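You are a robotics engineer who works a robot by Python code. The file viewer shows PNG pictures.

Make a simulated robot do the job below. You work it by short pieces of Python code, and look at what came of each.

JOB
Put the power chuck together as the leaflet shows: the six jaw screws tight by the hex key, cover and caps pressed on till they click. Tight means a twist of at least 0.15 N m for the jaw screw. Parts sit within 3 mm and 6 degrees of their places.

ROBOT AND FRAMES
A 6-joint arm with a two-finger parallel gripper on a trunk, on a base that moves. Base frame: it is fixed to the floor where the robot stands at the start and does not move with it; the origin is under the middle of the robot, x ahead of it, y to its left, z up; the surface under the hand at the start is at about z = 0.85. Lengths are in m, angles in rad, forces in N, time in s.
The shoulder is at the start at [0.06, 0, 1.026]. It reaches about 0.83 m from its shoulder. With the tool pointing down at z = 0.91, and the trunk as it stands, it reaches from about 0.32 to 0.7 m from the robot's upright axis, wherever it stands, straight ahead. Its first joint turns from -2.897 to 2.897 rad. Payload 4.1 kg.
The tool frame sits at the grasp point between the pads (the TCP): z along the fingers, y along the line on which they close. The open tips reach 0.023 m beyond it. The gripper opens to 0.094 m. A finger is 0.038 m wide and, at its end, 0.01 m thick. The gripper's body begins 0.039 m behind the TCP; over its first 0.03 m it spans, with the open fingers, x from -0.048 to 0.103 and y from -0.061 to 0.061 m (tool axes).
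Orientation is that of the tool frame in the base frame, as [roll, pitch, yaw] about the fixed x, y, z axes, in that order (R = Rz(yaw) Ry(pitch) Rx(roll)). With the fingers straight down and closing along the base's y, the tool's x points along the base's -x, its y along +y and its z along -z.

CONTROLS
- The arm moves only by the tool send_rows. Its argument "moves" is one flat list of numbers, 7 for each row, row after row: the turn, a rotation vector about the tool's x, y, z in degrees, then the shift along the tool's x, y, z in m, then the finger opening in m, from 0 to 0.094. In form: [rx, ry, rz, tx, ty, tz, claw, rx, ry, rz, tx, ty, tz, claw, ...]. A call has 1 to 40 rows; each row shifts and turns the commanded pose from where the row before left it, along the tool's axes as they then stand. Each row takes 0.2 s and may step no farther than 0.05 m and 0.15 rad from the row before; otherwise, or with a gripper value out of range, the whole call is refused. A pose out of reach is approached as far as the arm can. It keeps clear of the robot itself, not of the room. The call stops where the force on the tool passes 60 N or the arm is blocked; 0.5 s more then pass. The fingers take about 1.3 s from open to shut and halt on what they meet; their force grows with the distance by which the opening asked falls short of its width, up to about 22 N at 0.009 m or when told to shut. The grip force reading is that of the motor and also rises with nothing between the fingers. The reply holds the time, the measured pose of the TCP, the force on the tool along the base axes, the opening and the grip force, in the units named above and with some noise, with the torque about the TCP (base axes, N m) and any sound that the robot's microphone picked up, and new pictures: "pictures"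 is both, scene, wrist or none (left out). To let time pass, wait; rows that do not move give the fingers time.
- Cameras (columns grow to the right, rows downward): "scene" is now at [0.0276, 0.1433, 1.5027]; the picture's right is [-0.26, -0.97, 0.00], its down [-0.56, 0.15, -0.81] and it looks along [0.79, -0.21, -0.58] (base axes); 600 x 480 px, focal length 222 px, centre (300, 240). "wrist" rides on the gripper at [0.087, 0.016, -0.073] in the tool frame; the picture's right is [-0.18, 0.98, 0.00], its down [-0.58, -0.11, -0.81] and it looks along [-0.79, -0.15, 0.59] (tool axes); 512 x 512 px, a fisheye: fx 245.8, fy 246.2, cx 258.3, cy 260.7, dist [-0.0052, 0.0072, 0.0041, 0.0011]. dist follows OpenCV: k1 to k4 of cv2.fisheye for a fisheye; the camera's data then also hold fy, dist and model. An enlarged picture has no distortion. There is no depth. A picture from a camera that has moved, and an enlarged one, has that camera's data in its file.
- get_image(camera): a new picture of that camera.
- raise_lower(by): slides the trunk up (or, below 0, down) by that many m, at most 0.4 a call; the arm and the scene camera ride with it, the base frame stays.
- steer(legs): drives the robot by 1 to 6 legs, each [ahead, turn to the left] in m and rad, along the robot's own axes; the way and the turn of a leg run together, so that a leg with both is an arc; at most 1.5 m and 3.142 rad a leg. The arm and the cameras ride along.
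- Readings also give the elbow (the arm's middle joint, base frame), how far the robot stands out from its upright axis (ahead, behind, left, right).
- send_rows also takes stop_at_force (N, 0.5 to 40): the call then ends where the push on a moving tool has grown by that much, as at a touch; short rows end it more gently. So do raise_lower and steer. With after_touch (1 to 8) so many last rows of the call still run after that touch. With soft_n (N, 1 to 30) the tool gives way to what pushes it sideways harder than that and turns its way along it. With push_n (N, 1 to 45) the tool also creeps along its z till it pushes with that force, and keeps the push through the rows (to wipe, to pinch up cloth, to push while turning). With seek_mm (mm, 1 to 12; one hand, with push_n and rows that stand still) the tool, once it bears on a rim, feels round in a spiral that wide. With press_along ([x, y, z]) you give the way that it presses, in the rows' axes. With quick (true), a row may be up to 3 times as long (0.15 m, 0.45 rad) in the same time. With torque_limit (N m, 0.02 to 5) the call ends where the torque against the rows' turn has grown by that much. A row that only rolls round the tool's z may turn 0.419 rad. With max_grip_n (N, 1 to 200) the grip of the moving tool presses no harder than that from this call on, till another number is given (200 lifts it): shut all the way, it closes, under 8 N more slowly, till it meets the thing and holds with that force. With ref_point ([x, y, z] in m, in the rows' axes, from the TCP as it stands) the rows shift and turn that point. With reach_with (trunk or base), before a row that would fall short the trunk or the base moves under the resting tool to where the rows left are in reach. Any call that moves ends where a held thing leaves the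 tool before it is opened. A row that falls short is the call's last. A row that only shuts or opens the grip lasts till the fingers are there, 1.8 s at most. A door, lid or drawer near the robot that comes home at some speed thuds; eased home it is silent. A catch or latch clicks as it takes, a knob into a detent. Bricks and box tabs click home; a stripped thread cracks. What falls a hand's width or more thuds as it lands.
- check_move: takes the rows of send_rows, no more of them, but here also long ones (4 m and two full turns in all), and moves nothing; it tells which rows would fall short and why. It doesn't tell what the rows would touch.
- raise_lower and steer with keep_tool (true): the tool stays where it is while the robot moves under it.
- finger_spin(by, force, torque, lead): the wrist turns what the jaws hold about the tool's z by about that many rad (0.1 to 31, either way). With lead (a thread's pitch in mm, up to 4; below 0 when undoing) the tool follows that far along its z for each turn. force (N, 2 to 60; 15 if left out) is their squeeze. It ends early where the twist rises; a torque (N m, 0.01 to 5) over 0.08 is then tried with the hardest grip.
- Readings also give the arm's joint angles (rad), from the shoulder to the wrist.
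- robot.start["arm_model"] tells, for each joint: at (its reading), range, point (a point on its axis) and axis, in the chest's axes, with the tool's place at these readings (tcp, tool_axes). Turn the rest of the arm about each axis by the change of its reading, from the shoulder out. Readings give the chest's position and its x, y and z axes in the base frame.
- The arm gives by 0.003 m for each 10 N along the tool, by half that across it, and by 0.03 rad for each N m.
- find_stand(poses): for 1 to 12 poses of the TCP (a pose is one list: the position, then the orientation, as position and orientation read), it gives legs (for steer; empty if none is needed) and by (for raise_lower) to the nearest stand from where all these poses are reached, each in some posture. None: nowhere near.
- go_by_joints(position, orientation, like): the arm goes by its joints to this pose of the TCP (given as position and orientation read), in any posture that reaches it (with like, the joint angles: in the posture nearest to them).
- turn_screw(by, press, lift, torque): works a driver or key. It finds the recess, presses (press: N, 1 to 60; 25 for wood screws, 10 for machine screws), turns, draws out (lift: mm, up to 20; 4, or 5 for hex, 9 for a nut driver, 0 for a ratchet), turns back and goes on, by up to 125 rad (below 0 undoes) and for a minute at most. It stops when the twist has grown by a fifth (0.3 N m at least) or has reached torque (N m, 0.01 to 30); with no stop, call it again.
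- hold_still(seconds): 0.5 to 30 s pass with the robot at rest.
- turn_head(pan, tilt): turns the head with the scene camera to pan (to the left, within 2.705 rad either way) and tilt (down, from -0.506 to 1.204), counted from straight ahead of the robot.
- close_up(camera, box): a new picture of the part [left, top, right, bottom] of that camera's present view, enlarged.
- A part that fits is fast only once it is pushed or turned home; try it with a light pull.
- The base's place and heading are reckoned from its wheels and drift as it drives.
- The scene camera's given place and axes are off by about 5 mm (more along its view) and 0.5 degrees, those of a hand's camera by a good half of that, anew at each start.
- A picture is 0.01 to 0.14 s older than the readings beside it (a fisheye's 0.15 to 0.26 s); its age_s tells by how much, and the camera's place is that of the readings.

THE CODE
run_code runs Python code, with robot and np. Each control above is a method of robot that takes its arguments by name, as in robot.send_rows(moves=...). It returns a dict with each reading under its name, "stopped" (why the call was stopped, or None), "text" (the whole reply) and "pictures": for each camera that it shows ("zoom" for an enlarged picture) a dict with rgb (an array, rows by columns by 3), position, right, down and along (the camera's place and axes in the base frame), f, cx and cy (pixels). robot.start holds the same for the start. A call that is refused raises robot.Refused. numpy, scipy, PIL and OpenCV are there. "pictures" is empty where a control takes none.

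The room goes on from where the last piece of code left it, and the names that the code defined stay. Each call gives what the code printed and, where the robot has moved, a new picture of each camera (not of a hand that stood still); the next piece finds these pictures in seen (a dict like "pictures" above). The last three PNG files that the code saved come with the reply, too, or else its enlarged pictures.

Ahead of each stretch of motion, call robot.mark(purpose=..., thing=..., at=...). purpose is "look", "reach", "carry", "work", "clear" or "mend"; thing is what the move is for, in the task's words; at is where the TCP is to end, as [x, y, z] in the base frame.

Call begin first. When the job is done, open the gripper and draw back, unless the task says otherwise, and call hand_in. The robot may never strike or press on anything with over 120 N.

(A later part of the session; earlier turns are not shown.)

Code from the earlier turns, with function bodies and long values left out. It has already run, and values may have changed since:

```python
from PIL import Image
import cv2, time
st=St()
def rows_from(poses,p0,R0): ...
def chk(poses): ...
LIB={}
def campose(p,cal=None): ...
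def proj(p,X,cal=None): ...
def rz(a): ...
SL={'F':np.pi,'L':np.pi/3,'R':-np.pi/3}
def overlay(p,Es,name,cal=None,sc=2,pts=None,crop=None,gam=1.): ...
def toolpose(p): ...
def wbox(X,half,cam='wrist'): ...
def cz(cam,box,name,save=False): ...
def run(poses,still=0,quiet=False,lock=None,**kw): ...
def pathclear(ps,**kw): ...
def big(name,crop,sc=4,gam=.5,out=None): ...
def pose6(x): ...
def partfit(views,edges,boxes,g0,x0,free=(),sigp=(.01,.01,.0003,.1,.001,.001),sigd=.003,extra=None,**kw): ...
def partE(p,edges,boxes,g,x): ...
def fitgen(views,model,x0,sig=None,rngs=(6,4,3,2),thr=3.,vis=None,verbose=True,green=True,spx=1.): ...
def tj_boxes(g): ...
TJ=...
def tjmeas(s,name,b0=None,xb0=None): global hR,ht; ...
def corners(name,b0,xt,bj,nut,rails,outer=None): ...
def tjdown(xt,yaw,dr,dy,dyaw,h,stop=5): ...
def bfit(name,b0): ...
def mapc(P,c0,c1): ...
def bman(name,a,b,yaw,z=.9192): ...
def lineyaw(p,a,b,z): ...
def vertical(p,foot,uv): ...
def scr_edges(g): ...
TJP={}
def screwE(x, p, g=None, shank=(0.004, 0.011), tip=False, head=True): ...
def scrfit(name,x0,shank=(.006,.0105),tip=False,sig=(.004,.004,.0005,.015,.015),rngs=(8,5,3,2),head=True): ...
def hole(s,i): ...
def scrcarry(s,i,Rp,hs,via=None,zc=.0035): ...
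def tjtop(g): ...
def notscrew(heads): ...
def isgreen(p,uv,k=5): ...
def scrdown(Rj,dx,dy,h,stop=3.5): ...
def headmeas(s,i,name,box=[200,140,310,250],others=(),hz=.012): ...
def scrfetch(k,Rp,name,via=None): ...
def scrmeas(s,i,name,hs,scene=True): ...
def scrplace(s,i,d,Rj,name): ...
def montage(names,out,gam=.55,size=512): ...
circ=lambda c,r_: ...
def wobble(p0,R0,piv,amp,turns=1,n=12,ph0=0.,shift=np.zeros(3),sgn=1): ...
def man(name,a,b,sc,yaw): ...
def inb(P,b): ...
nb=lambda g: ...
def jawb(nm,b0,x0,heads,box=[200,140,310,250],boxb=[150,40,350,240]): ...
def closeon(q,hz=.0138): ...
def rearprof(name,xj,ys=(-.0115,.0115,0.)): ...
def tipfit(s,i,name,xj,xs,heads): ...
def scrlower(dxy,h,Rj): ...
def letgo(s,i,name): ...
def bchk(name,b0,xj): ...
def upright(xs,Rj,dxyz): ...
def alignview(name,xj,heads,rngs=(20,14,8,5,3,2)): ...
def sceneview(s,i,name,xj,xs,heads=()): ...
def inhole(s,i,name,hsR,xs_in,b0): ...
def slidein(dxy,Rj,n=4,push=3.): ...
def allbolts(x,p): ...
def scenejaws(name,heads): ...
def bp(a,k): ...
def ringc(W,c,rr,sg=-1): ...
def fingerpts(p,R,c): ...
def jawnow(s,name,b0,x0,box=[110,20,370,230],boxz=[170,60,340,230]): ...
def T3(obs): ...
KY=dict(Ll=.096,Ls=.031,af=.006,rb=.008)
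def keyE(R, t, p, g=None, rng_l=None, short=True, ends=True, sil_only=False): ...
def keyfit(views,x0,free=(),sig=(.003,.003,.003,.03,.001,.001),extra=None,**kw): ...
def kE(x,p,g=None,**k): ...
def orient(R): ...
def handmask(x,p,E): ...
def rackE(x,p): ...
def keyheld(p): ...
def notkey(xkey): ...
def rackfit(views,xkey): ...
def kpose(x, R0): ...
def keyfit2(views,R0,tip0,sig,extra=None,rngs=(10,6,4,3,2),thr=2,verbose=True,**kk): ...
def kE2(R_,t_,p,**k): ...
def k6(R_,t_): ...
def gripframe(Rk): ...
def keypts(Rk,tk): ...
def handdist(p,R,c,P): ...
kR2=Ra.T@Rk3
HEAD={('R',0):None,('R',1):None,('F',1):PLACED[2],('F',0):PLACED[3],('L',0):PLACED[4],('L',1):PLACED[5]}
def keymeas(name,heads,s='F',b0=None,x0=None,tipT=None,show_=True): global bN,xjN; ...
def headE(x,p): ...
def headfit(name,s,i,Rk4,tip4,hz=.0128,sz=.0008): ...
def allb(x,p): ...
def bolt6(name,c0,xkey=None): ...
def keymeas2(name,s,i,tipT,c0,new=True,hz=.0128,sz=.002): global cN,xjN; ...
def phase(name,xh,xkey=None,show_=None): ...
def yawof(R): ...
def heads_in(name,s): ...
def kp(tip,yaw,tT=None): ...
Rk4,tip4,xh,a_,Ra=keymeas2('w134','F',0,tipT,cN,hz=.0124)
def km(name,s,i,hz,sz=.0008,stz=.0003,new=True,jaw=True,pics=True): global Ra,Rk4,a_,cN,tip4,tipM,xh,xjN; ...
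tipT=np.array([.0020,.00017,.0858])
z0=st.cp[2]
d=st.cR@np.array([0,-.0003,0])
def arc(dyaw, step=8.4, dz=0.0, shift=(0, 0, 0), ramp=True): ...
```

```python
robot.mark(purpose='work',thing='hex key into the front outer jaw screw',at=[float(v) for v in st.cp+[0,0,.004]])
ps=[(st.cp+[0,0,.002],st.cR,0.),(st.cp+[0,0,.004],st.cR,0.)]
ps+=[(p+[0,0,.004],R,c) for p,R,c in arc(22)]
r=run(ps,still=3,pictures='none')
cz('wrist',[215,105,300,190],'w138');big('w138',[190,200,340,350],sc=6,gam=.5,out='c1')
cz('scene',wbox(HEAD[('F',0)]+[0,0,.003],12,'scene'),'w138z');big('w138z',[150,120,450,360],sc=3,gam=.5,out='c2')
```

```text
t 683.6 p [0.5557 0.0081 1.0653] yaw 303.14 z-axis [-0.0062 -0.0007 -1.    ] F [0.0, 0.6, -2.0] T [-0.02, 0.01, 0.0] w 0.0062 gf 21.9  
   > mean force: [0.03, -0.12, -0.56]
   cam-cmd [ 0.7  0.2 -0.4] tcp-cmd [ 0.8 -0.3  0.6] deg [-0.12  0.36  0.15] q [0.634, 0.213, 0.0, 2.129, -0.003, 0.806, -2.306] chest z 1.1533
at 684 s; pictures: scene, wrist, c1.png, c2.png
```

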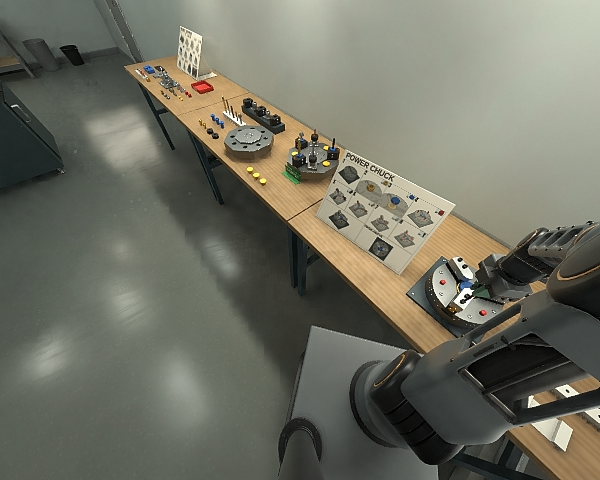

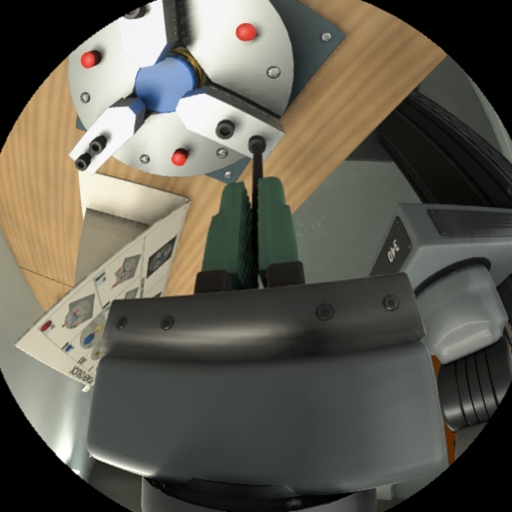

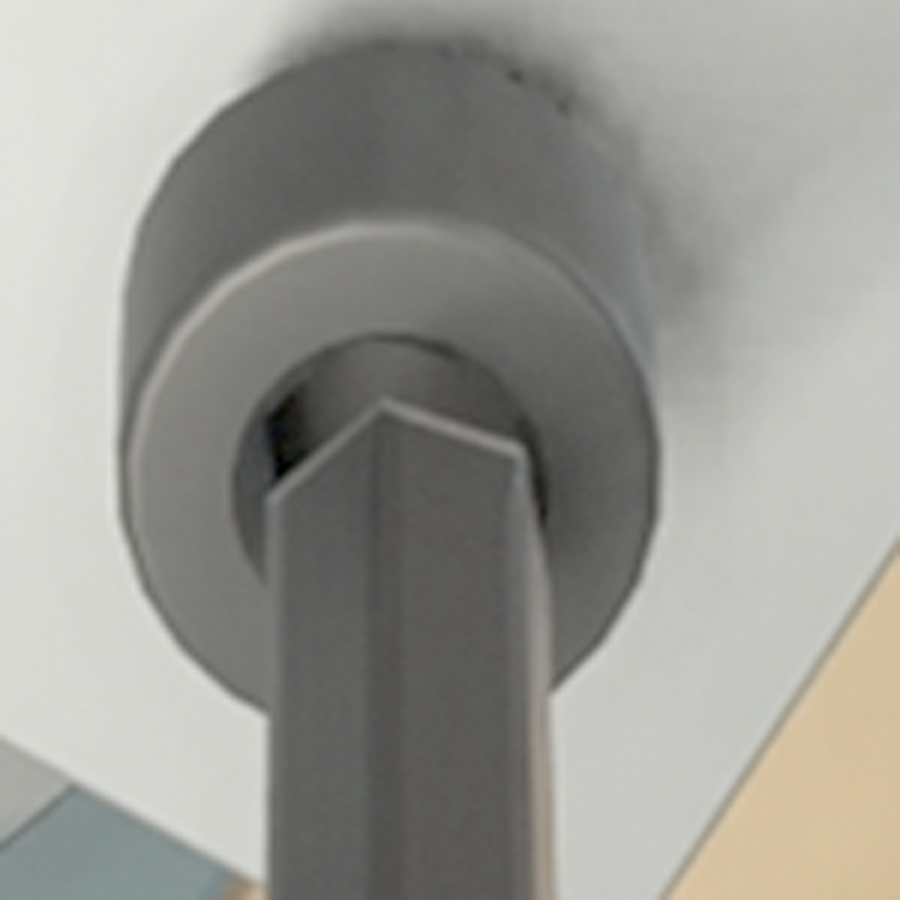

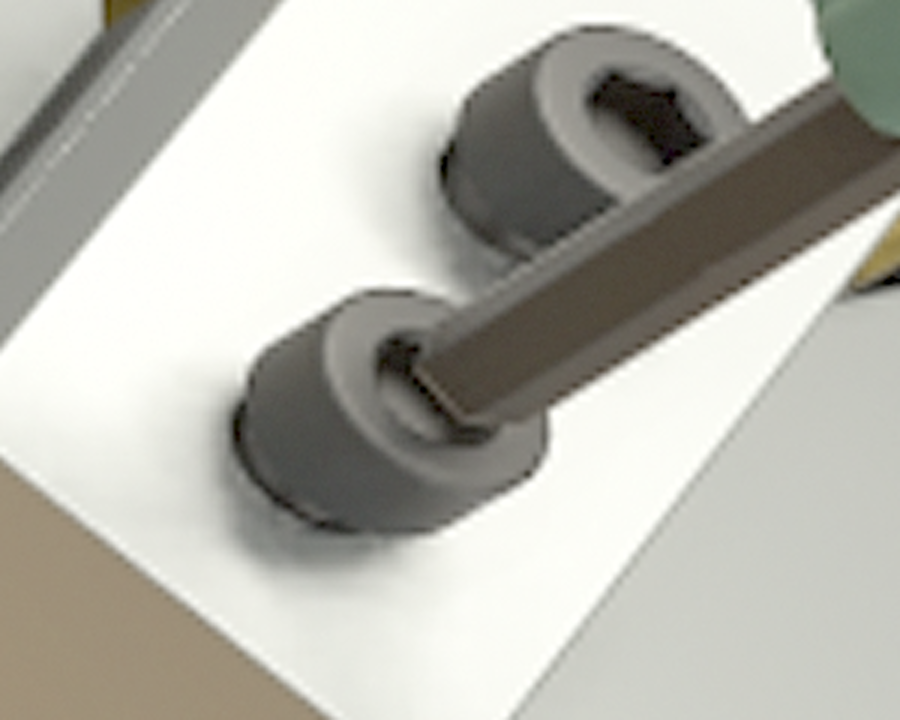

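```python
from scipy.optimize import minimize
SK=dict(Rc=.00365,af=.0062,D=.004,tn=1.0)
def raysof(p,uv):
    o,R=campose(p);d=np.c_[(uv[:,0]-p['cx'])/p['f'],(uv[:,1]-p['cy'])/p['f'],np.ones(len(uv))]@R.T;return o,d
def socklab(o,d,c,ph,g):
    e=d[:,:2]/(-d[:,2:3]);q=o[:2]+e*(o[2]-c[2])-c[:2]   # point at top plane, e = shift per unit depth
    r=np.hypot(*q.T);lab=np.zeros(len(q),int)
    A=(e*e).sum(1)-g['tn']**2;B=2*((q*e).sum(1)+g['Rc']*g['tn']);C=r*r-g['Rc']**2
    disc=np.sqrt(np.maximum(B*B-4*A*C,0));s=2*(-C)/(B+disc+1e-15)
    an=np.radians(ph+30+60*np.arange(6));N=np.c_[np.cos(an),np.sin(an)]
    h=((q+e*s[:,None])@N.T).max(1);cone=(h>g['af']/2)
    en=e@N.T;t=np.where(en>1e-9,(g['af']/2-q@N.T)/np.maximum(en,1e-9),1);k=t.argmin(1);tm=t.min(1)
    lab=np.where(r>g['Rc'],0,np.where(cone,1,np.where(tm<g['D'],3+k,2)));return lab,q
def sockprep(name,c,xkey=None,Rm=.0047,ss=2):
    p=LIB[name];u0,v0=proj(p,c)[0];h=int(Rm*p['f']/np.linalg.norm(campose(p)[0]-c))+5
    U=np.arange(int(u0)-h,int(u0)+h);V=np.arange(int(v0)-h,int(v0)+h);U=U[(U>=0)&(U<p['rgb'].shape[1])];V=V[(V>=0)&(V<p['rgb'].shape[0])]
    I=p['rgb'][V[0]:V[-1]+1,U[0]:U[-1]+1].astype(float).mean(2)**.6
    uu,vv=np.meshgrid(U[0]+(np.arange(len(U)*ss)+.5)/ss,V[0]+(np.arange(len(V)*ss)+.5)/ss);o,d=raysof(p,np.c_[uu.ravel(),vv.ravel()])
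    u1,v1=np.meshgrid(U+.5,V+.5);o,d1=raysof(p,np.c_[u1.ravel(),v1.ravel()]);P=o+d1*((c[2]-o[2])/d1[:,2:3]);m=np.hypot(*(P-c)[:,:2].T)<Rm
    if xkey is not None:
        Rk,tp=xkey;oo=(o-tp)@Rk;dd=d1@Rk;an=np.radians(30+60*np.arange(6));N=np.c_[np.cos(an),0*an,np.sin(an)];N=np.vstack([N,[0,1,0]]);b=np.r_[np.full(6,KY['af']/2+.00025),.0003]
        dn=dd@N.T;t=(b-oo@N.T)/np.where(np.abs(dn)<1e-12,1e-12,dn);m&=~(np.where(dn<0,t,-9).max(1)<np.where(dn>0,t,9).min(1))
    return dict(I=I,o=o,d=d,m=m,ss=ss,q=(P-c)[:,:2]/Rm,sh=I.shape)
def sockcost(S,c,ph,g=None,sg=1.0,ret=False):
    lab,_=socklab(S['o'],S['d'],c,ph,g or SK);H,W=S['sh'];lab=lab.reshape(H*S['ss'],W*S['ss']);x,y=S['q'].T;cols=[]
    for l in range(9):
        M=(lab==l)
        if M.sum()<4: continue
        M=cv2.GaussianBlur(cv2.resize(M.astype(np.float32),(W,H),interpolation=cv2.INTER_AREA),(0,0),sg).ravel()
        cols+=[M]+([M*x*.3,M*y*.3] if l<3 else [])+([M*x*x*.3,M*x*y*.3,M*y*y*.3] if l in(0,1,2) else [])
    A=np.array(cols).T;m=S['m'];b=S['I'].ravel();w=np.linalg.solve(A[m].T@A[m]+1e-3*np.eye(A.shape[1]),A[m].T@b[m]);e=A[m]@w-b[m]
    if ret: return (A@w*m).reshape(H,W),(b*m).reshape(H,W)
    return float(np.mean(e*e))
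p=LIB['w138'];print(p['f'],p['cx'],p['cy'],p['rgb'].shape)
km('w134','F',0,.0125,new=False)
R_,t_=pose6(xjN);c1=fitgen(['w134'],headE,t_+R_@[TJ['x2'],0,TJ['H']+.0128],sig=(.001,.001,.0003),rngs=(10,6,4,2),thr=1.5)
S=sockprep('w134',c1)
cs=[sockcost(S,c1,ph) for ph in range(0,60,3)];print(np.round(cs,3));ph0=3*np.argmin(cs)
f=lambda x:sockcost(S,c1+np.r_[x[:2],0]*1e-3,x[2]*10,dict(Rc=x[3]*1e-3,af=x[4]*1e-3,D=x[5]*1e-3,tn=x[6]))
x0=np.array([0,0,ph0/10,3.65,6.2,4,1.]);o_=minimize(f,x0,method='Nelder-Mead',options=dict(initial_simplex=np.vstack([x0,x0+np.eye(7)*.2]),maxfev=700,xatol=.005,fatol=1e-4));print(o_.x,o_.fun)
x=o_.x;A_,B_=sockcost(S,c1+np.r_[x[:2],0]*1e-3,x[2]*10,dict(Rc=x[3]*1e-3,af=x[4]*1e-3,D=x[5]*1e-3,tn=x[6]),ret=True)
Image.fromarray(cv2.resize(np.clip(np.c_[A_,B_]*16,0,255).astype(np.uint8),None,fx=6,fy=6,interpolation=cv2.INTER_CUBIC)).save('c1.png')
```

```text
1143.3 260.3 849.6 (512, 512, 3)
fit [ 0.6417 -0.0057  0.9204 -0.1508] [69] med px 0.36
F jaw: outer hole r,y [86.92  0.38 44.09] yaw 0.23
tip in tool [ 2.02  0.17 85.79] origin [ 2.29 -0.1  -5.41] axis [-0.0052  0.0044 -1.    ]
head vs hole [-0.5   0.2  12.49] tip vs head [-1.45  0.4  -0.03]
tip-head world [ 1.37 -0.61 -0.03] tool [ 1.44 -0.44  0.03]
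fit [0.5819 0.0029 0.9774] [46] med px 0.27
[1.369 1.549 1.712 1.845 1.944 2.002 2.044 2.059 2.046 2.017 1.965 1.851 1.721 1.545 1.34  1.158 1.031 0.998 1.047 1.193]
[ 0.0377 -0.1672  5.0863  3.7176  6.1424  4.5566  1.1067] 0.3176762382686105
at 684 s; pictures: a.png, b.png, c1.png
```

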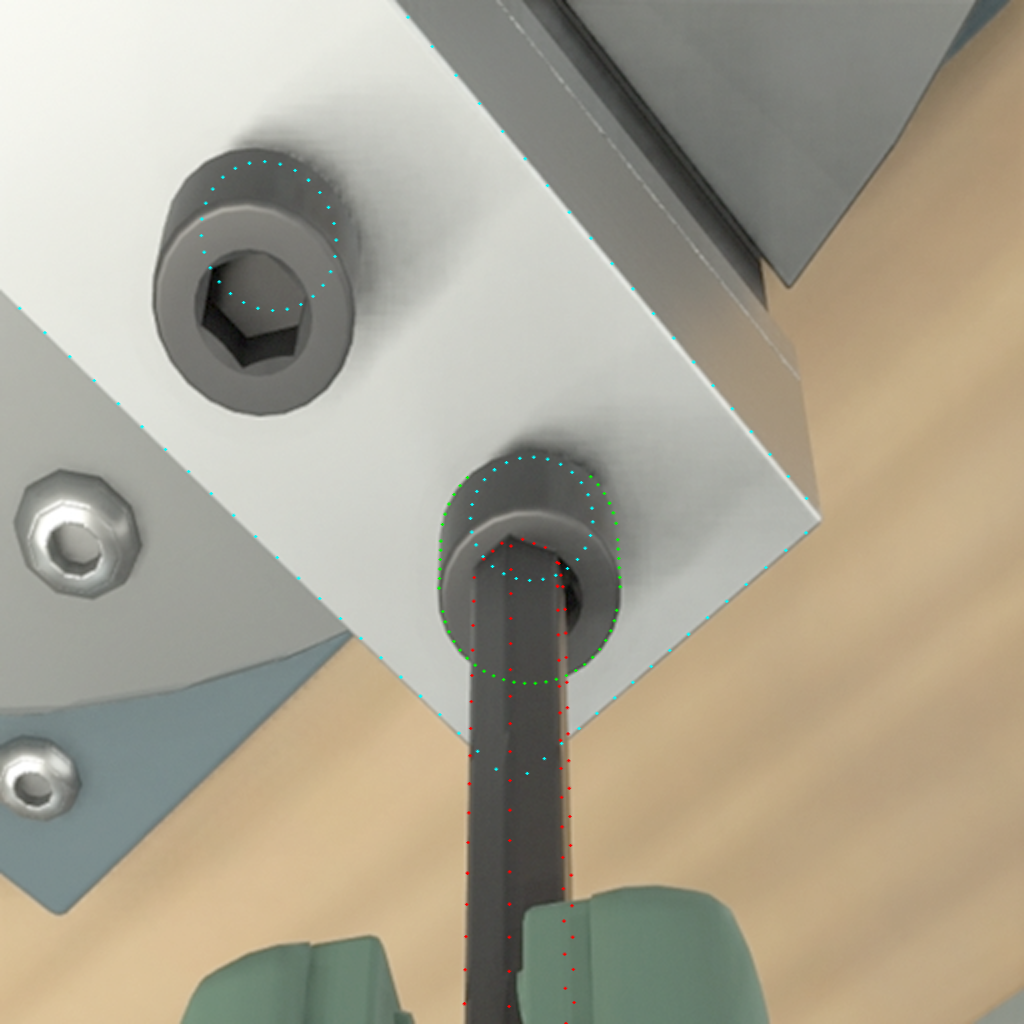

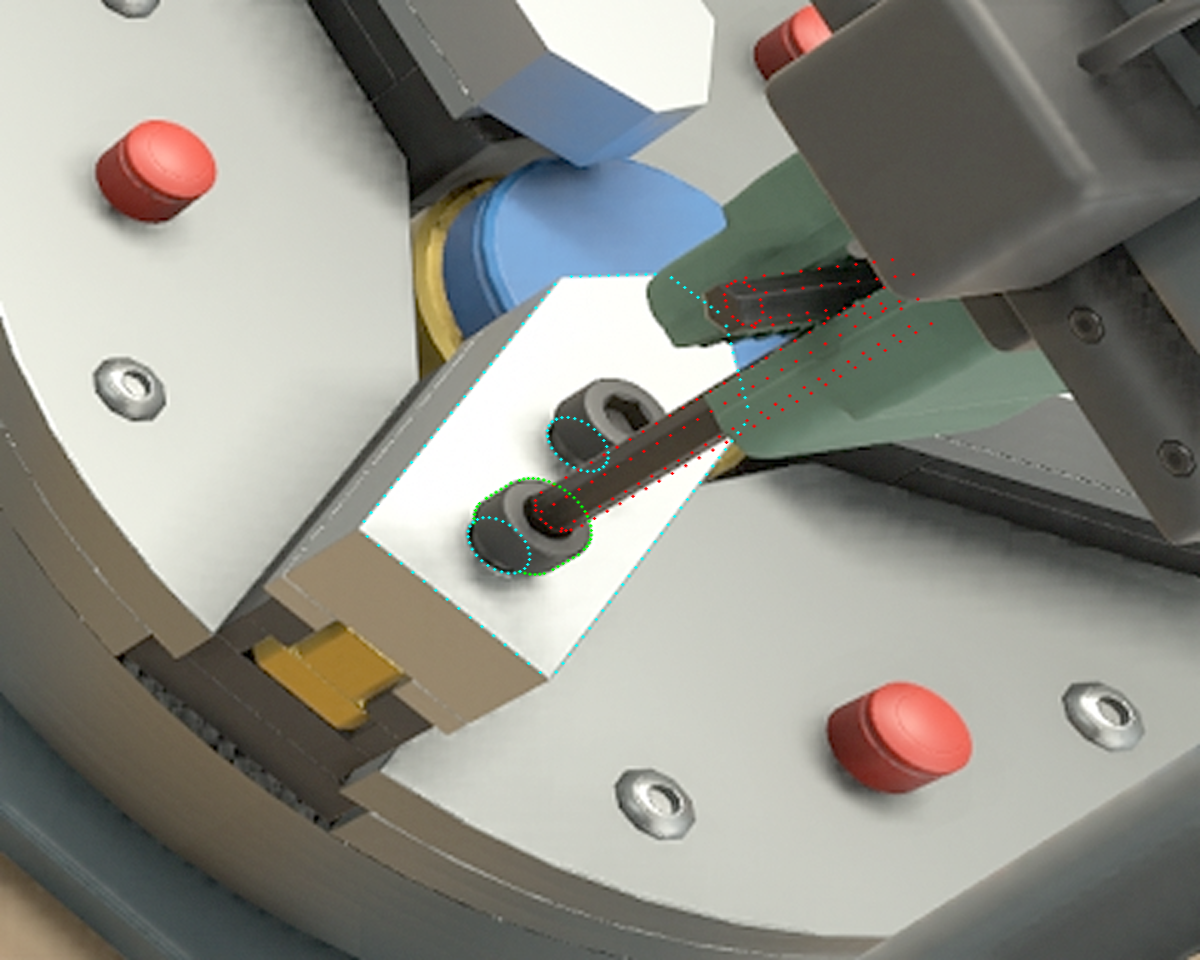

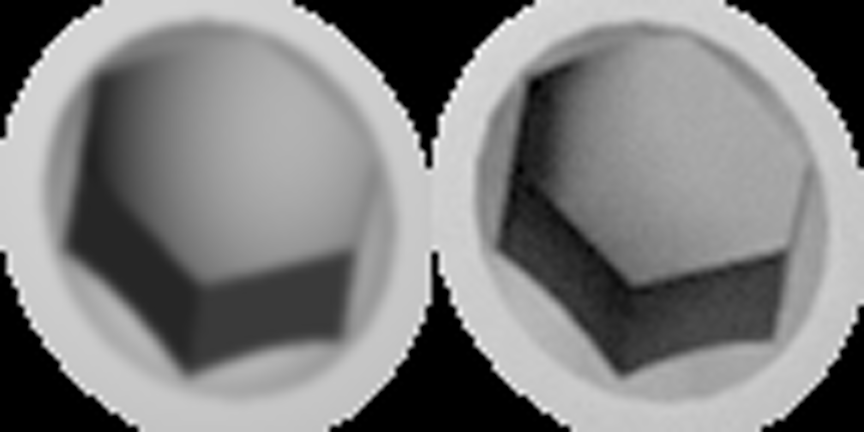

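```python
SK=dict(Rc=.00371,af=.00614,D=.00455,tn=1.1)
def sockfit(name,c,xkey=None,ph0=None,sg=.7,out=None,Rm=.0047):
    S=sockprep(name,c,xkey,Rm=Rm)
    def best(ph,x0=(0,0)):
        f=lambda x:sockcost(S,c+np.r_[x[:2],0]*1e-3,ph,sg=sg);x0=np.array(x0,float)
        o=minimize(f,x0,method='Nelder-Mead',options=dict(initial_simplex=np.vstack([x0,x0+np.eye(2)*.2]),maxfev=30,xatol=.02,fatol=1e-3));return o.x,o.fun
    phs=np.arange(0,60,10) if ph0 is None else [ph0];B=[best(ph) for ph in phs];k=int(np.argmin([b[1] for b in B]));xy=B[k][0]
    cs=[sockcost(S,c+np.r_[xy,0]*1e-3,ph,sg=sg) for ph in range(0,60,3)];x0=np.r_[xy,.3*np.argmin(cs)]
    f=lambda x:sockcost(S,c+np.r_[x[:2],0]*1e-3,x[2]*10,sg=sg)
    o=minimize(f,x0,method='Nelder-Mead',options=dict(initial_simplex=np.vstack([x0,x0+np.eye(3)*.12]),maxfev=100,xatol=.01,fatol=1e-4));x=o.x;cc=c+np.r_[x[:2],0]*1e-3
    print(name,'socket shift',np.round(x[:2],2),'phase %.1f'%(x[2]*10%60),'cost %.3f'%o.fun,'worst %.3f'%max(cs))
    if out:
        A_,B_=sockcost(S,cc,x[2]*10,sg=sg,ret=True);k=max(2,int(420/A_.shape[0]))
        Image.fromarray(cv2.resize(np.clip(np.c_[A_,B_]*16,0,255).astype(np.uint8),None,fx=k,fy=k,interpolation=cv2.INTER_CUBIC)).save(out+'.png')
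    return cc,x[2]*10%60
p=LIB['w138'];a_,Ra=toolpose(p);tip=a_+Ra@tipT;Rk=Ra@kR2
nk=notkey(k6(Rk,tip-Rk[:,1]*KY['Ll']))
c0=fitgen(['w138'],headE,np.r_[tip[:2],.9768],sig=(.002,.002,.0002),rngs=(14,10,6,4,2),thr=1.5,vis=nk)
cc,ph=sockfit('w138',c0,(Rk,tip),out='c1')
print('tip-socket',(tip-cc)*1e3,'yaw',yawof(Ra)%60)
Rk4,tk4,tip4=keyfit2(['w138'],Rk,tip,(.002,.002,.0003,.02,.02,.05),rngs=(5,3,2),sil_only=False,short=False,rng_l=(.04,.0895),verbose=True)
print((tip4-a_)@Ra*1e3,Ra.T@Rk4, 'key vertex az',np.degrees(np.arctan2(Rk4[1,0],Rk4[0,0]))%60)
q=LIB['w138z'];cz0=fitgen(['w138z'],headE,c0,sig=(.004,.004,.0002),rngs=(40,25,14,8,4),thr=1.5,vis=nk)
sockfit('w138z',cz0,(Rk,tip+cz0-c0),sg=1.5,out='c2')
```

```text
fit [0.5567 0.0067 0.9768] [34] med px 0.34
w138 socket shift [ 0.04 -0.22] phase 0.5 cost 0.227 worst 0.405
tip-socket [-0.6159 -0.282   2.6601] yaw 3.1356327120983565
fit [0.5564 0.006  0.9795 0.004  0.0033 0.0144] [75] med px 0.17
[ 2.3435  0.0469 85.754 ] [[-1.     -0.005   0.007 ]
 [ 0.007  -0.0008  1.    ]
 [-0.005   1.      0.0009]] key vertex az 3.5372792250523446
fit [0.5569 0.0055 0.9768] [29] med px 0.23
w138z socket shift [-0.04 -0.04] phase 9.2 cost 0.370 worst 0.561
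at 684 s; pictures: c1.png, c2.png
```

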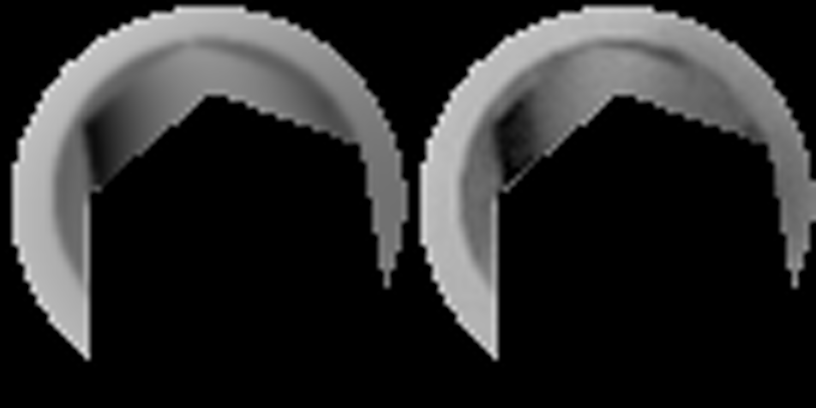

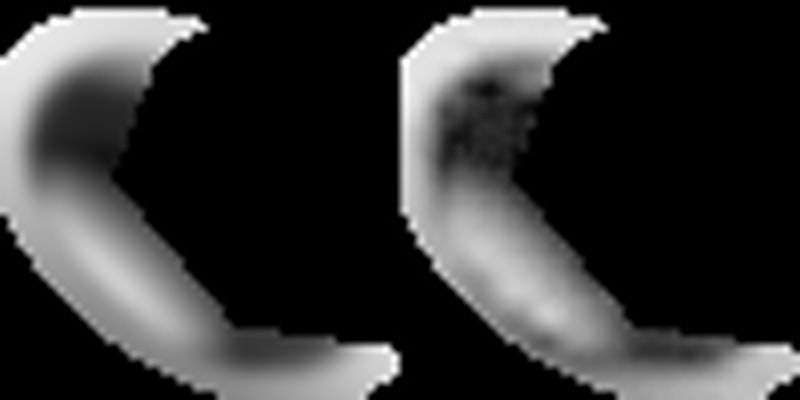

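```python
def look(name,s='F',i=0,sc=True):
    cz('wrist',[215,105,300,190],name);big(name,[190,200,340,400],sc=4,gam=.5,out=name+'_w')
    if sc: cz('scene',wbox(HEAD[(s,i)]+[0,0,.003],12,'scene'),name+'z');big(name+'z',[100,80,500,400],sc=2,gam=.5,out=name+'_s')
zt=st.cp[2]-.0027
r=run([(st.cp+[.00025,.0002,-.001],st.cR,0.),(st.cp+[.00025,.0002,-.002],st.cR,0.)],still=7,push_n=3,pictures='none')
print('under head top',(zt-st.cp[2])*1e3)
look('w139')
```

```text
t 685.6 p [0.5545 0.0079 1.0573] yaw 303.08 z-axis [-0.006   0.0015 -1.    ] F [0.5, 0.3, 5.0] T [0.02, 0.04, 0.02] w 0.0062 gf 21.2  
   > mean force: [-0.02, 0.23, 1.23]
   cam-cmd [-2. -2. -6.] tcp-cmd [-0.9  1.3 -6.1] deg [0.04 0.24 0.05] q [0.634, 0.23, 0.0, 2.135, -0.003, 0.782, -2.306] chest z 1.1534
under head top 5.3194525267787895
at 686 s; pictures: scene, wrist, w139_w.png, w139_s.png
```

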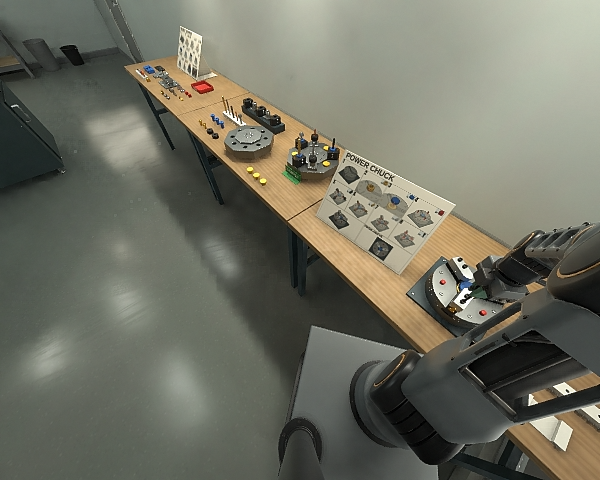

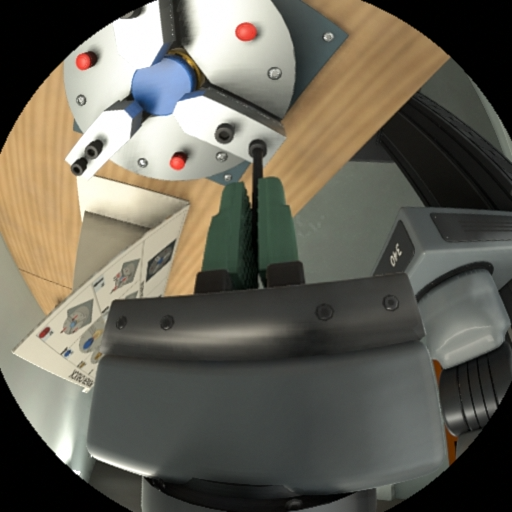

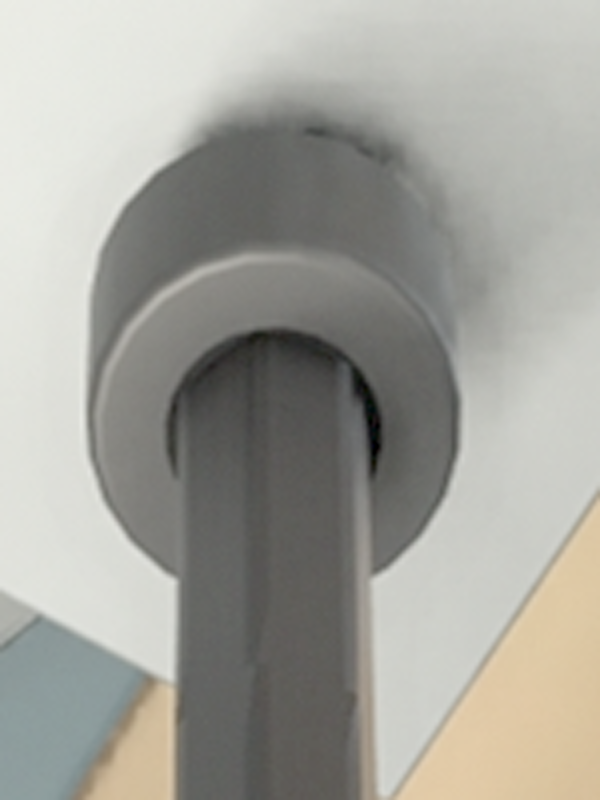

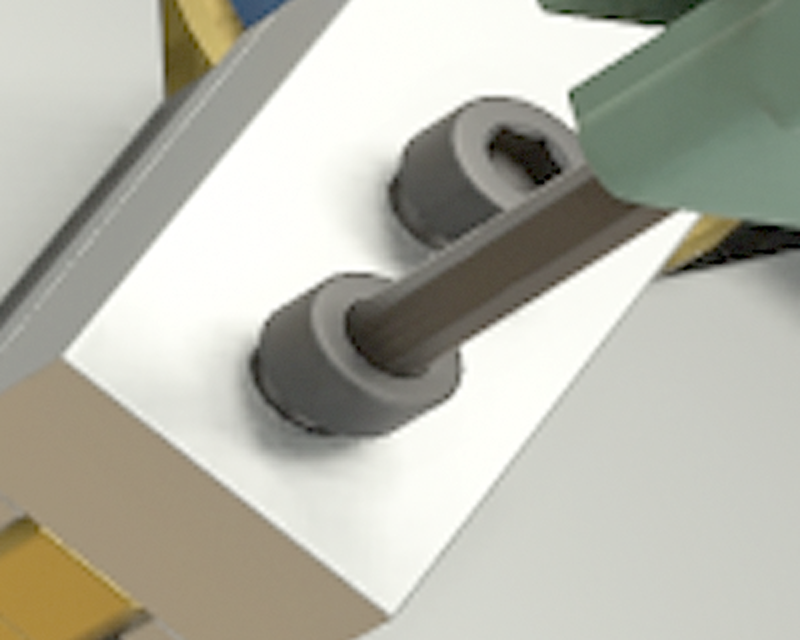

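```python
tipT=np.array([.0021,.00012,.0858])
ps=arc(-300);print(len(ps));chk(ps);pathclear(ps)
robot.mark(purpose='work',thing='front outer jaw screw, turned in by the hex key',at=[float(v) for v in ps[-1][0]])
ps=arc(-150)
r=run(ps,still=2,push_n=3,torque_limit=.2,pictures='none')
look('w140')
```

```text
37
every row is in reach
min clearance (0.126, 'cam') ik err 0.0 end q [ 0.64  0.22  0.    2.15 -0.    0.77  2.93]
t 690.0 p [0.5573 0.006  1.0559] yaw 152.96 z-axis [ 0.004   0.0022 -1.    ] F [-0.6, 0.3, 2.5] T [0.01, 0.06, -0.01] w 0.0062 gf 22.1  
   > mean force: [0.12, 0.67, 1.64]
   cam-cmd [ 0.7  0.7 -1.8] tcp-cmd [-0.1  1.  -0.9] deg [ 0.12 -0.12 -0.08] q [0.644, 0.232, 0.0, 2.133, 0.007, 0.773, 0.298] chest z 1.1533
at 690 s; pictures: scene, wrist, w140_w.png, w140_s.png
```

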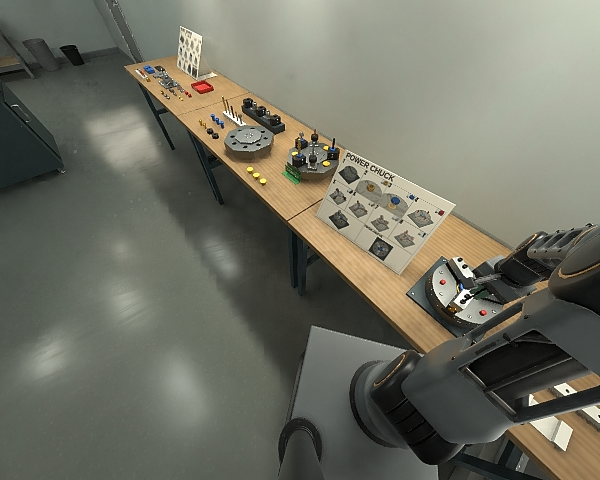

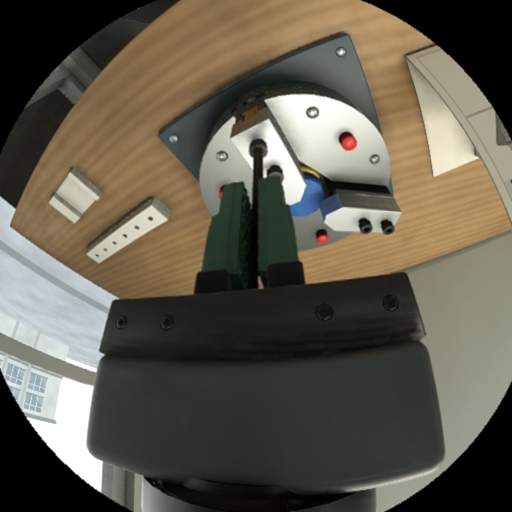

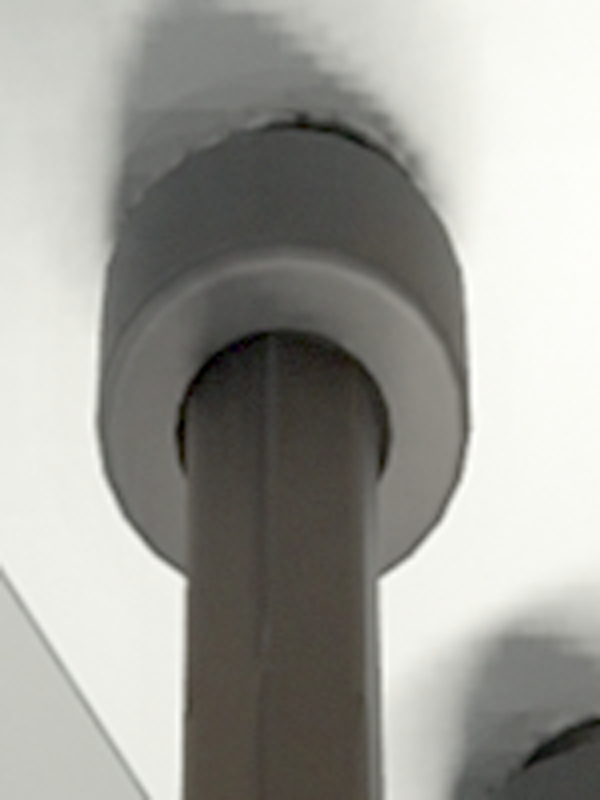

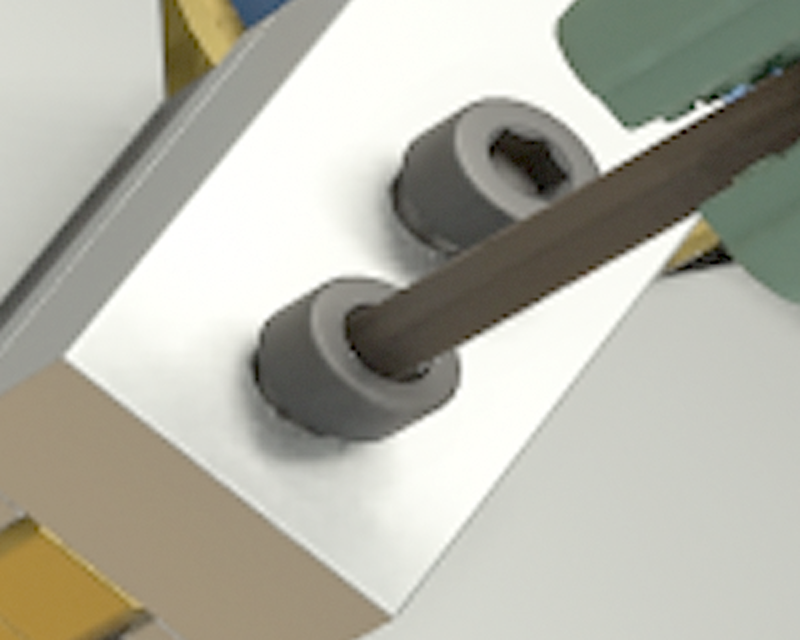

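```python
r=run(arc(-150),still=2,push_n=3,torque_limit=.2,pictures='none')
def hh(name,s,i,hz,new=True,pics=False):
    # jaw place and head height with the key in or over the socket
    global xjN,cN,xh,a_,Ra
    heads=[HEAD[(s,i)],HEAD[(s,1-i)]]
    if new: cz('wrist',[215,105,300,190],name);cz('wrist',[150,40,350,240],name+'b');cz('scene',wbox(heads[0]+[0,0,.015],26,'scene'),name+'s')
    p=LIB[name];a_,Ra=toolpose(p);Rk_=Ra@kR2;tip_=a_+Ra@tipT;xk_=k6(Rk_,tip_-Rk_[:,1]*KY['Ll']);nk=notkey(xk_);ns=notscrew(heads)
    cN=bolt6(name+'b',cN,xk_);x0=TJP[s].copy();x0[2]=cN[2]+.0449-TJ['H'];x0[4:]=0
    xjN,_=partfit([name,name+'b'],tjtop,tj_boxes,TJ,x0,rngs=(20,14,8,6,4,2),sigp=(.004,.004,.0004,.03,.001,.001),thr=1.5,extra=lambda x,p,E:ns(x,p,E)&nk(x,p,E),verbose=False)
    R_,t_=pose6(xjN);Rs=rz(cN[3]+SL[s]);print(s,'jaw: outer hole r,y',np.round(((t_+R_@[TJ['x1'],0,TJ['H']]-cN[:3])@Rs)*1e3,2),'yaw %.2f'%np.degrees((xjN[3]-cN[3]-SL[s]+np.pi)%(2*np.pi)-np.pi))
    va=alignview(name+'s',xjN,heads);H0=t_+R_@[TJ['x1' if i==0 else 'x2'],0,TJ['H']]
    xh=fitgen([name,va],headE,H0+[0,0,hz],sig=(.0007,.0007,.002),rngs=(12,8,6,4,2),thr=1.5,vis=nk,verbose=False)
    print('head vs hole',np.round((xh-H0)@R_*1e3,2),'tip-head world',np.round((tip_-xh)*1e3,2))
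    ims=[]
    for n in (name,va):
        q=LIB[n];overlay(q,[kE2(Rk_,tip_-Rk_[:,1]*KY['Ll'],q),headE(xh,q),partE(q,tjtop,tj_boxes,TJ,xjN)],'/tmp/_o',sc=2,gam=.6);im=np.array(Image.open('/tmp/_o.png'));u,v=(proj(q,xh)[0]*2).astype(int)
        u=np.clip(u,250,im.shape[1]-250);v=np.clip(v,250,im.shape[0]-250);ims.append(im[v-250:v+250,u-250:u+250])
    Image.fromarray(np.hstack(ims)).save(name+'_o.png');return ((xh-H0)@R_)[2]
h=hh('w141','F',0,.0113)
```

```text
t 694.5 p [0.5542 0.0056 1.0564] yaw 3.13 z-axis [-0.0056  0.0004 -1.    ] F [1.0, -0.1, 3.2] T [0.06, -0.05, 0.0] w 0.0062 gf 21.7  
   > mean force: [0.17, 0.59, 1.91]
   cam-cmd [ 0.8 -1.7 -0.2] tcp-cmd [ 0.3 -1.3  1.2] deg [0.09 0.23 0.1 ] q [0.639, 0.229, 0.0, 2.142, -0.002, 0.775, 2.925] chest z 1.1533
fit [ 0.6431 -0.0067  0.9183 -0.1426] [34] med px 0.49
F jaw: outer hole r,y [88.02  0.1  46.12] yaw -0.13
head vs hole [ 0.25 -0.03 11.01] tip-head world [ 0.16 -0.17 -4.8 ]
at 695 s; pictures: scene, wrist, _o.png, w141_o.png
```

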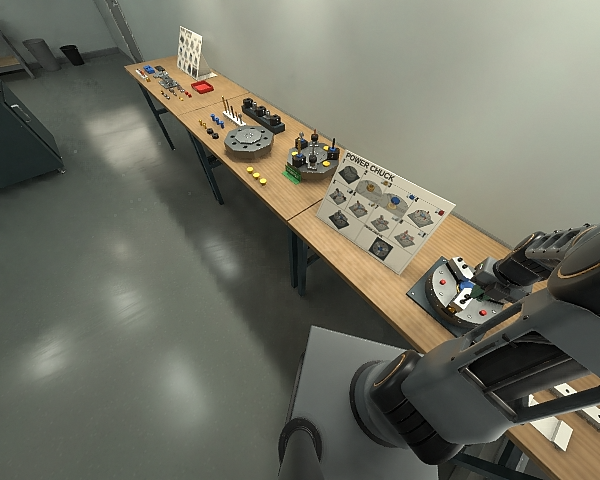

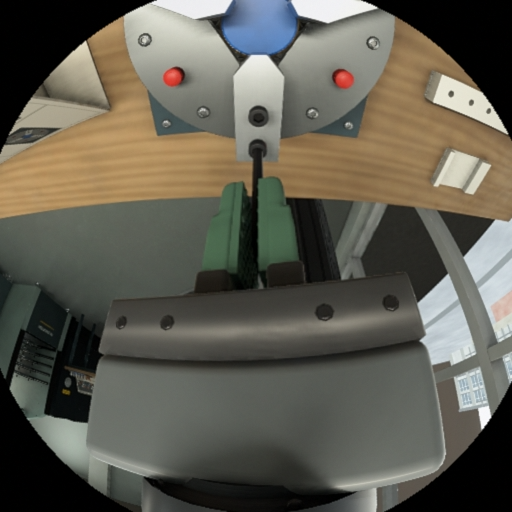

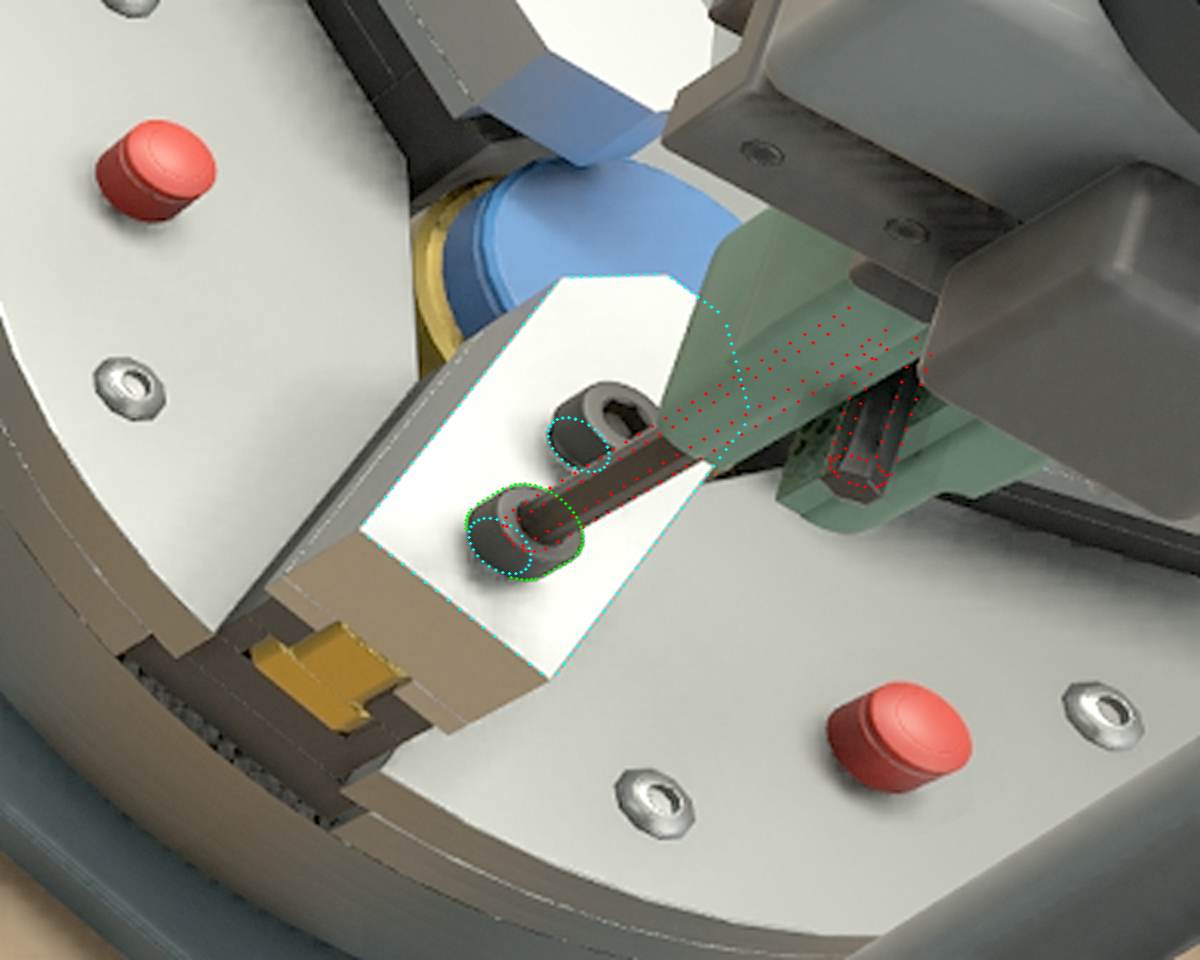

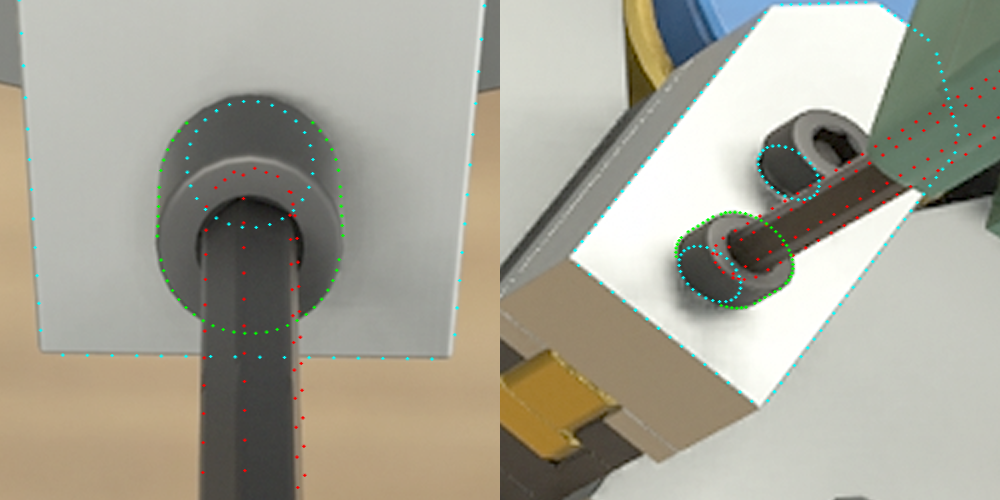

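```python
_rf0=rows_from if '_rf0' not in globals() else _rf0
def rows_from(poses,p0,R0): return [0. if abs(x)<1e-9 else x for x in _rf0(poses,p0,R0)]
def ramped(total,step):
    n=max(1,int(np.ceil(abs(total)/step)))
    while True:
        i=np.arange(n);sp=np.minimum(1,np.minimum(i+1,n-i)/2.)
        if abs(total)/sp.sum()<=step: return np.cumsum(sp)/sp.sum()
        n+=1
def arc(dyaw,step=8.5,p0=None,R0=None):
    p0=st.cp if p0 is None else p0;R0=st.cR if R0 is None else R0;tip=p0+R0@tipT
    return [(tip-R@tipT,R,0.) for R in [R0@rz(-np.radians(dyaw*u)) for u in ramped(dyaw,step)]]
def rewind(dyaw,up=.0078,down=.0012,shift=(0,0,0)):
    p0,R0=st.cp.copy(),st.cR.copy();tip=p0+R0@tipT;U=-R0[:,2];R1=R0@rz(-np.radians(dyaw));p1=tip-R1@tipT+np.array(shift)
    ps=[(p0+U*up*u,R0,0.) for u in (.25,.7,1.)]
    ps+=[(p0+U*up,R0@rz(-np.radians(dyaw*u)),0.) for u in ramped(dyaw,23.9)]
    ps+=[((p0+p1)/2+U*(up-down*.3),R1,0.),(p1+U*(up-down),R1,0.)]
    return ps
def setin(zbot,n=6,push=3):
    r=run([(st.cp-[0,0,.001],st.cR,0.)],still=n,push_n=push,pictures='none',quiet=True)
    gap=st.cp[2]-zbot;print('set in: over the old bottom by %.1f mm'%(gap*1e3),'F',r.get('mean force'),r['contact_force'],r['stopped']);return gap
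zb=st.cp[2]
ps=rewind(303);print(len(ps))
robot.mark(purpose='work',thing='front outer jaw screw, turned in by the hex key',at=[float(v) for v in ps[-1][0]-[0,0,.0066]])
r=run(ps,still=2,pictures='none')
def hov(name,hz,out=None):
    cz('wrist',[215,105,300,190],name);p=LIB[name];a,R=toolpose(p);tip=a+R@tipT;Rk=R@kR2;nk=notkey(k6(Rk,tip-Rk[:,1]*KY['Ll']))
    c0=fitgen([name],headE,tip-[0,0,hz],sig=(.002,.002,.0002),rngs=(14,10,6,4,2),thr=1.5,vis=nk,verbose=False)
    cc,ph=sockfit(name,c0,(Rk,tip),out=out);print('tip-socket',np.round((tip-cc)*1e3,2),'socket-key turn %.1f'%((ph-yawof(R)+30)%60-30));return tip-cc,(ph-yawof(R)+30)%60-30
hov('w142',.002);big('w142',[190,200,340,350],sc=5,gam=.5,out='w142_w')
```

```text
19
t 698.8 p [0.555  0.0082 1.0622] yaw 305.94 z-axis [-0.0023 -0.0035 -1.    ] F [-0.8, -0.2, -0.4] T [0.01, -0.01, -0.01] w 0.0062 gf 22.0  
   > mean force: [-0.17, -0.34, -0.24]
   cam-cmd [-0.4  0.7 -1.8] tcp-cmd [-0.5  2.3 -1.3] deg [-0.13  0.04 -0.09] q [0.63, 0.216, 0.0, 2.138, -0.007, 0.791, -2.349] chest z 1.1533
w142 socket shift [-0.04 -0.07] phase 3.7 cost 0.129 worst 0.144
tip-socket [ 0.38 -0.85  1.93] socket-key turn -2.3
at 699 s; pictures: scene, wrist, w142_w.png
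```

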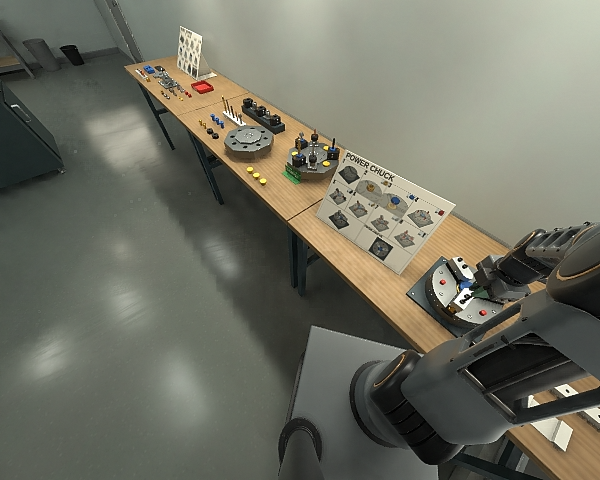

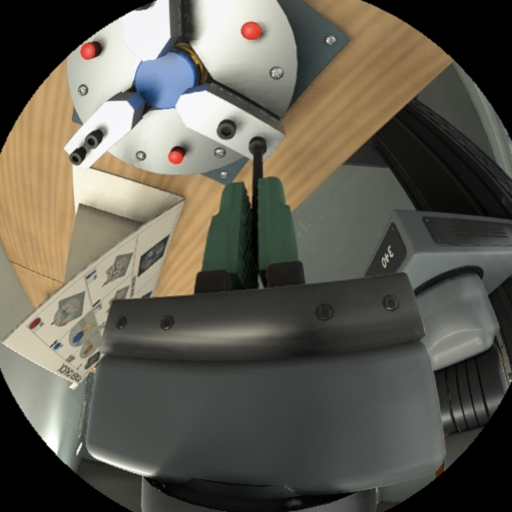

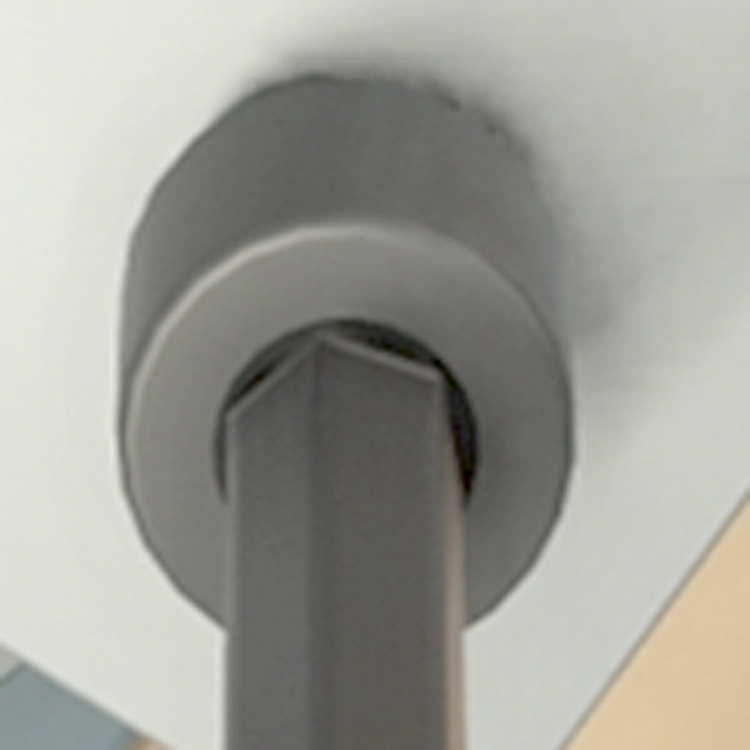

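```python
g=setin(zb)
if g<.002:
    r=run(arc(-303),still=0,push_n=3,torque_limit=.2,pictures='none')
    h=hh('w143','F',0,.0101)
else: look('w143')
```

```text
set in: over the old bottom by 0.4 mm F [-0.23, 0.21, 0.46] [0.1, 0.9, 6.7] None
t 708.2 p [0.5543 0.0064 1.0546] yaw 2.71 z-axis [-0.0022  0.0042 -1.    ] F [-0.3, -0.1, 4.6] T [0.02, 0.02, -0.01] w 0.0062 gf 21.8  
   cam-cmd [ 1.4 -1.5 -2.9] tcp-cmd [ 0.2 -0.1 -1.6] deg [ 0.34  0.02 -0.29] q [0.641, 0.23, 0.0, 2.142, 0.003, 0.773, 2.927] chest z 1.1533
fit [ 0.641  -0.0092  0.9168 -0.1824] [46] med px 0.21
F jaw: outer hole r,y [86.21 -0.21 46.62] yaw -0.17
head vs hole [-0.86 -0.3  12.34] tip-head world [-0.99 -0.06 -7.03]
at 708 s; pictures: scene, wrist, _o.png, w143_o.png
```

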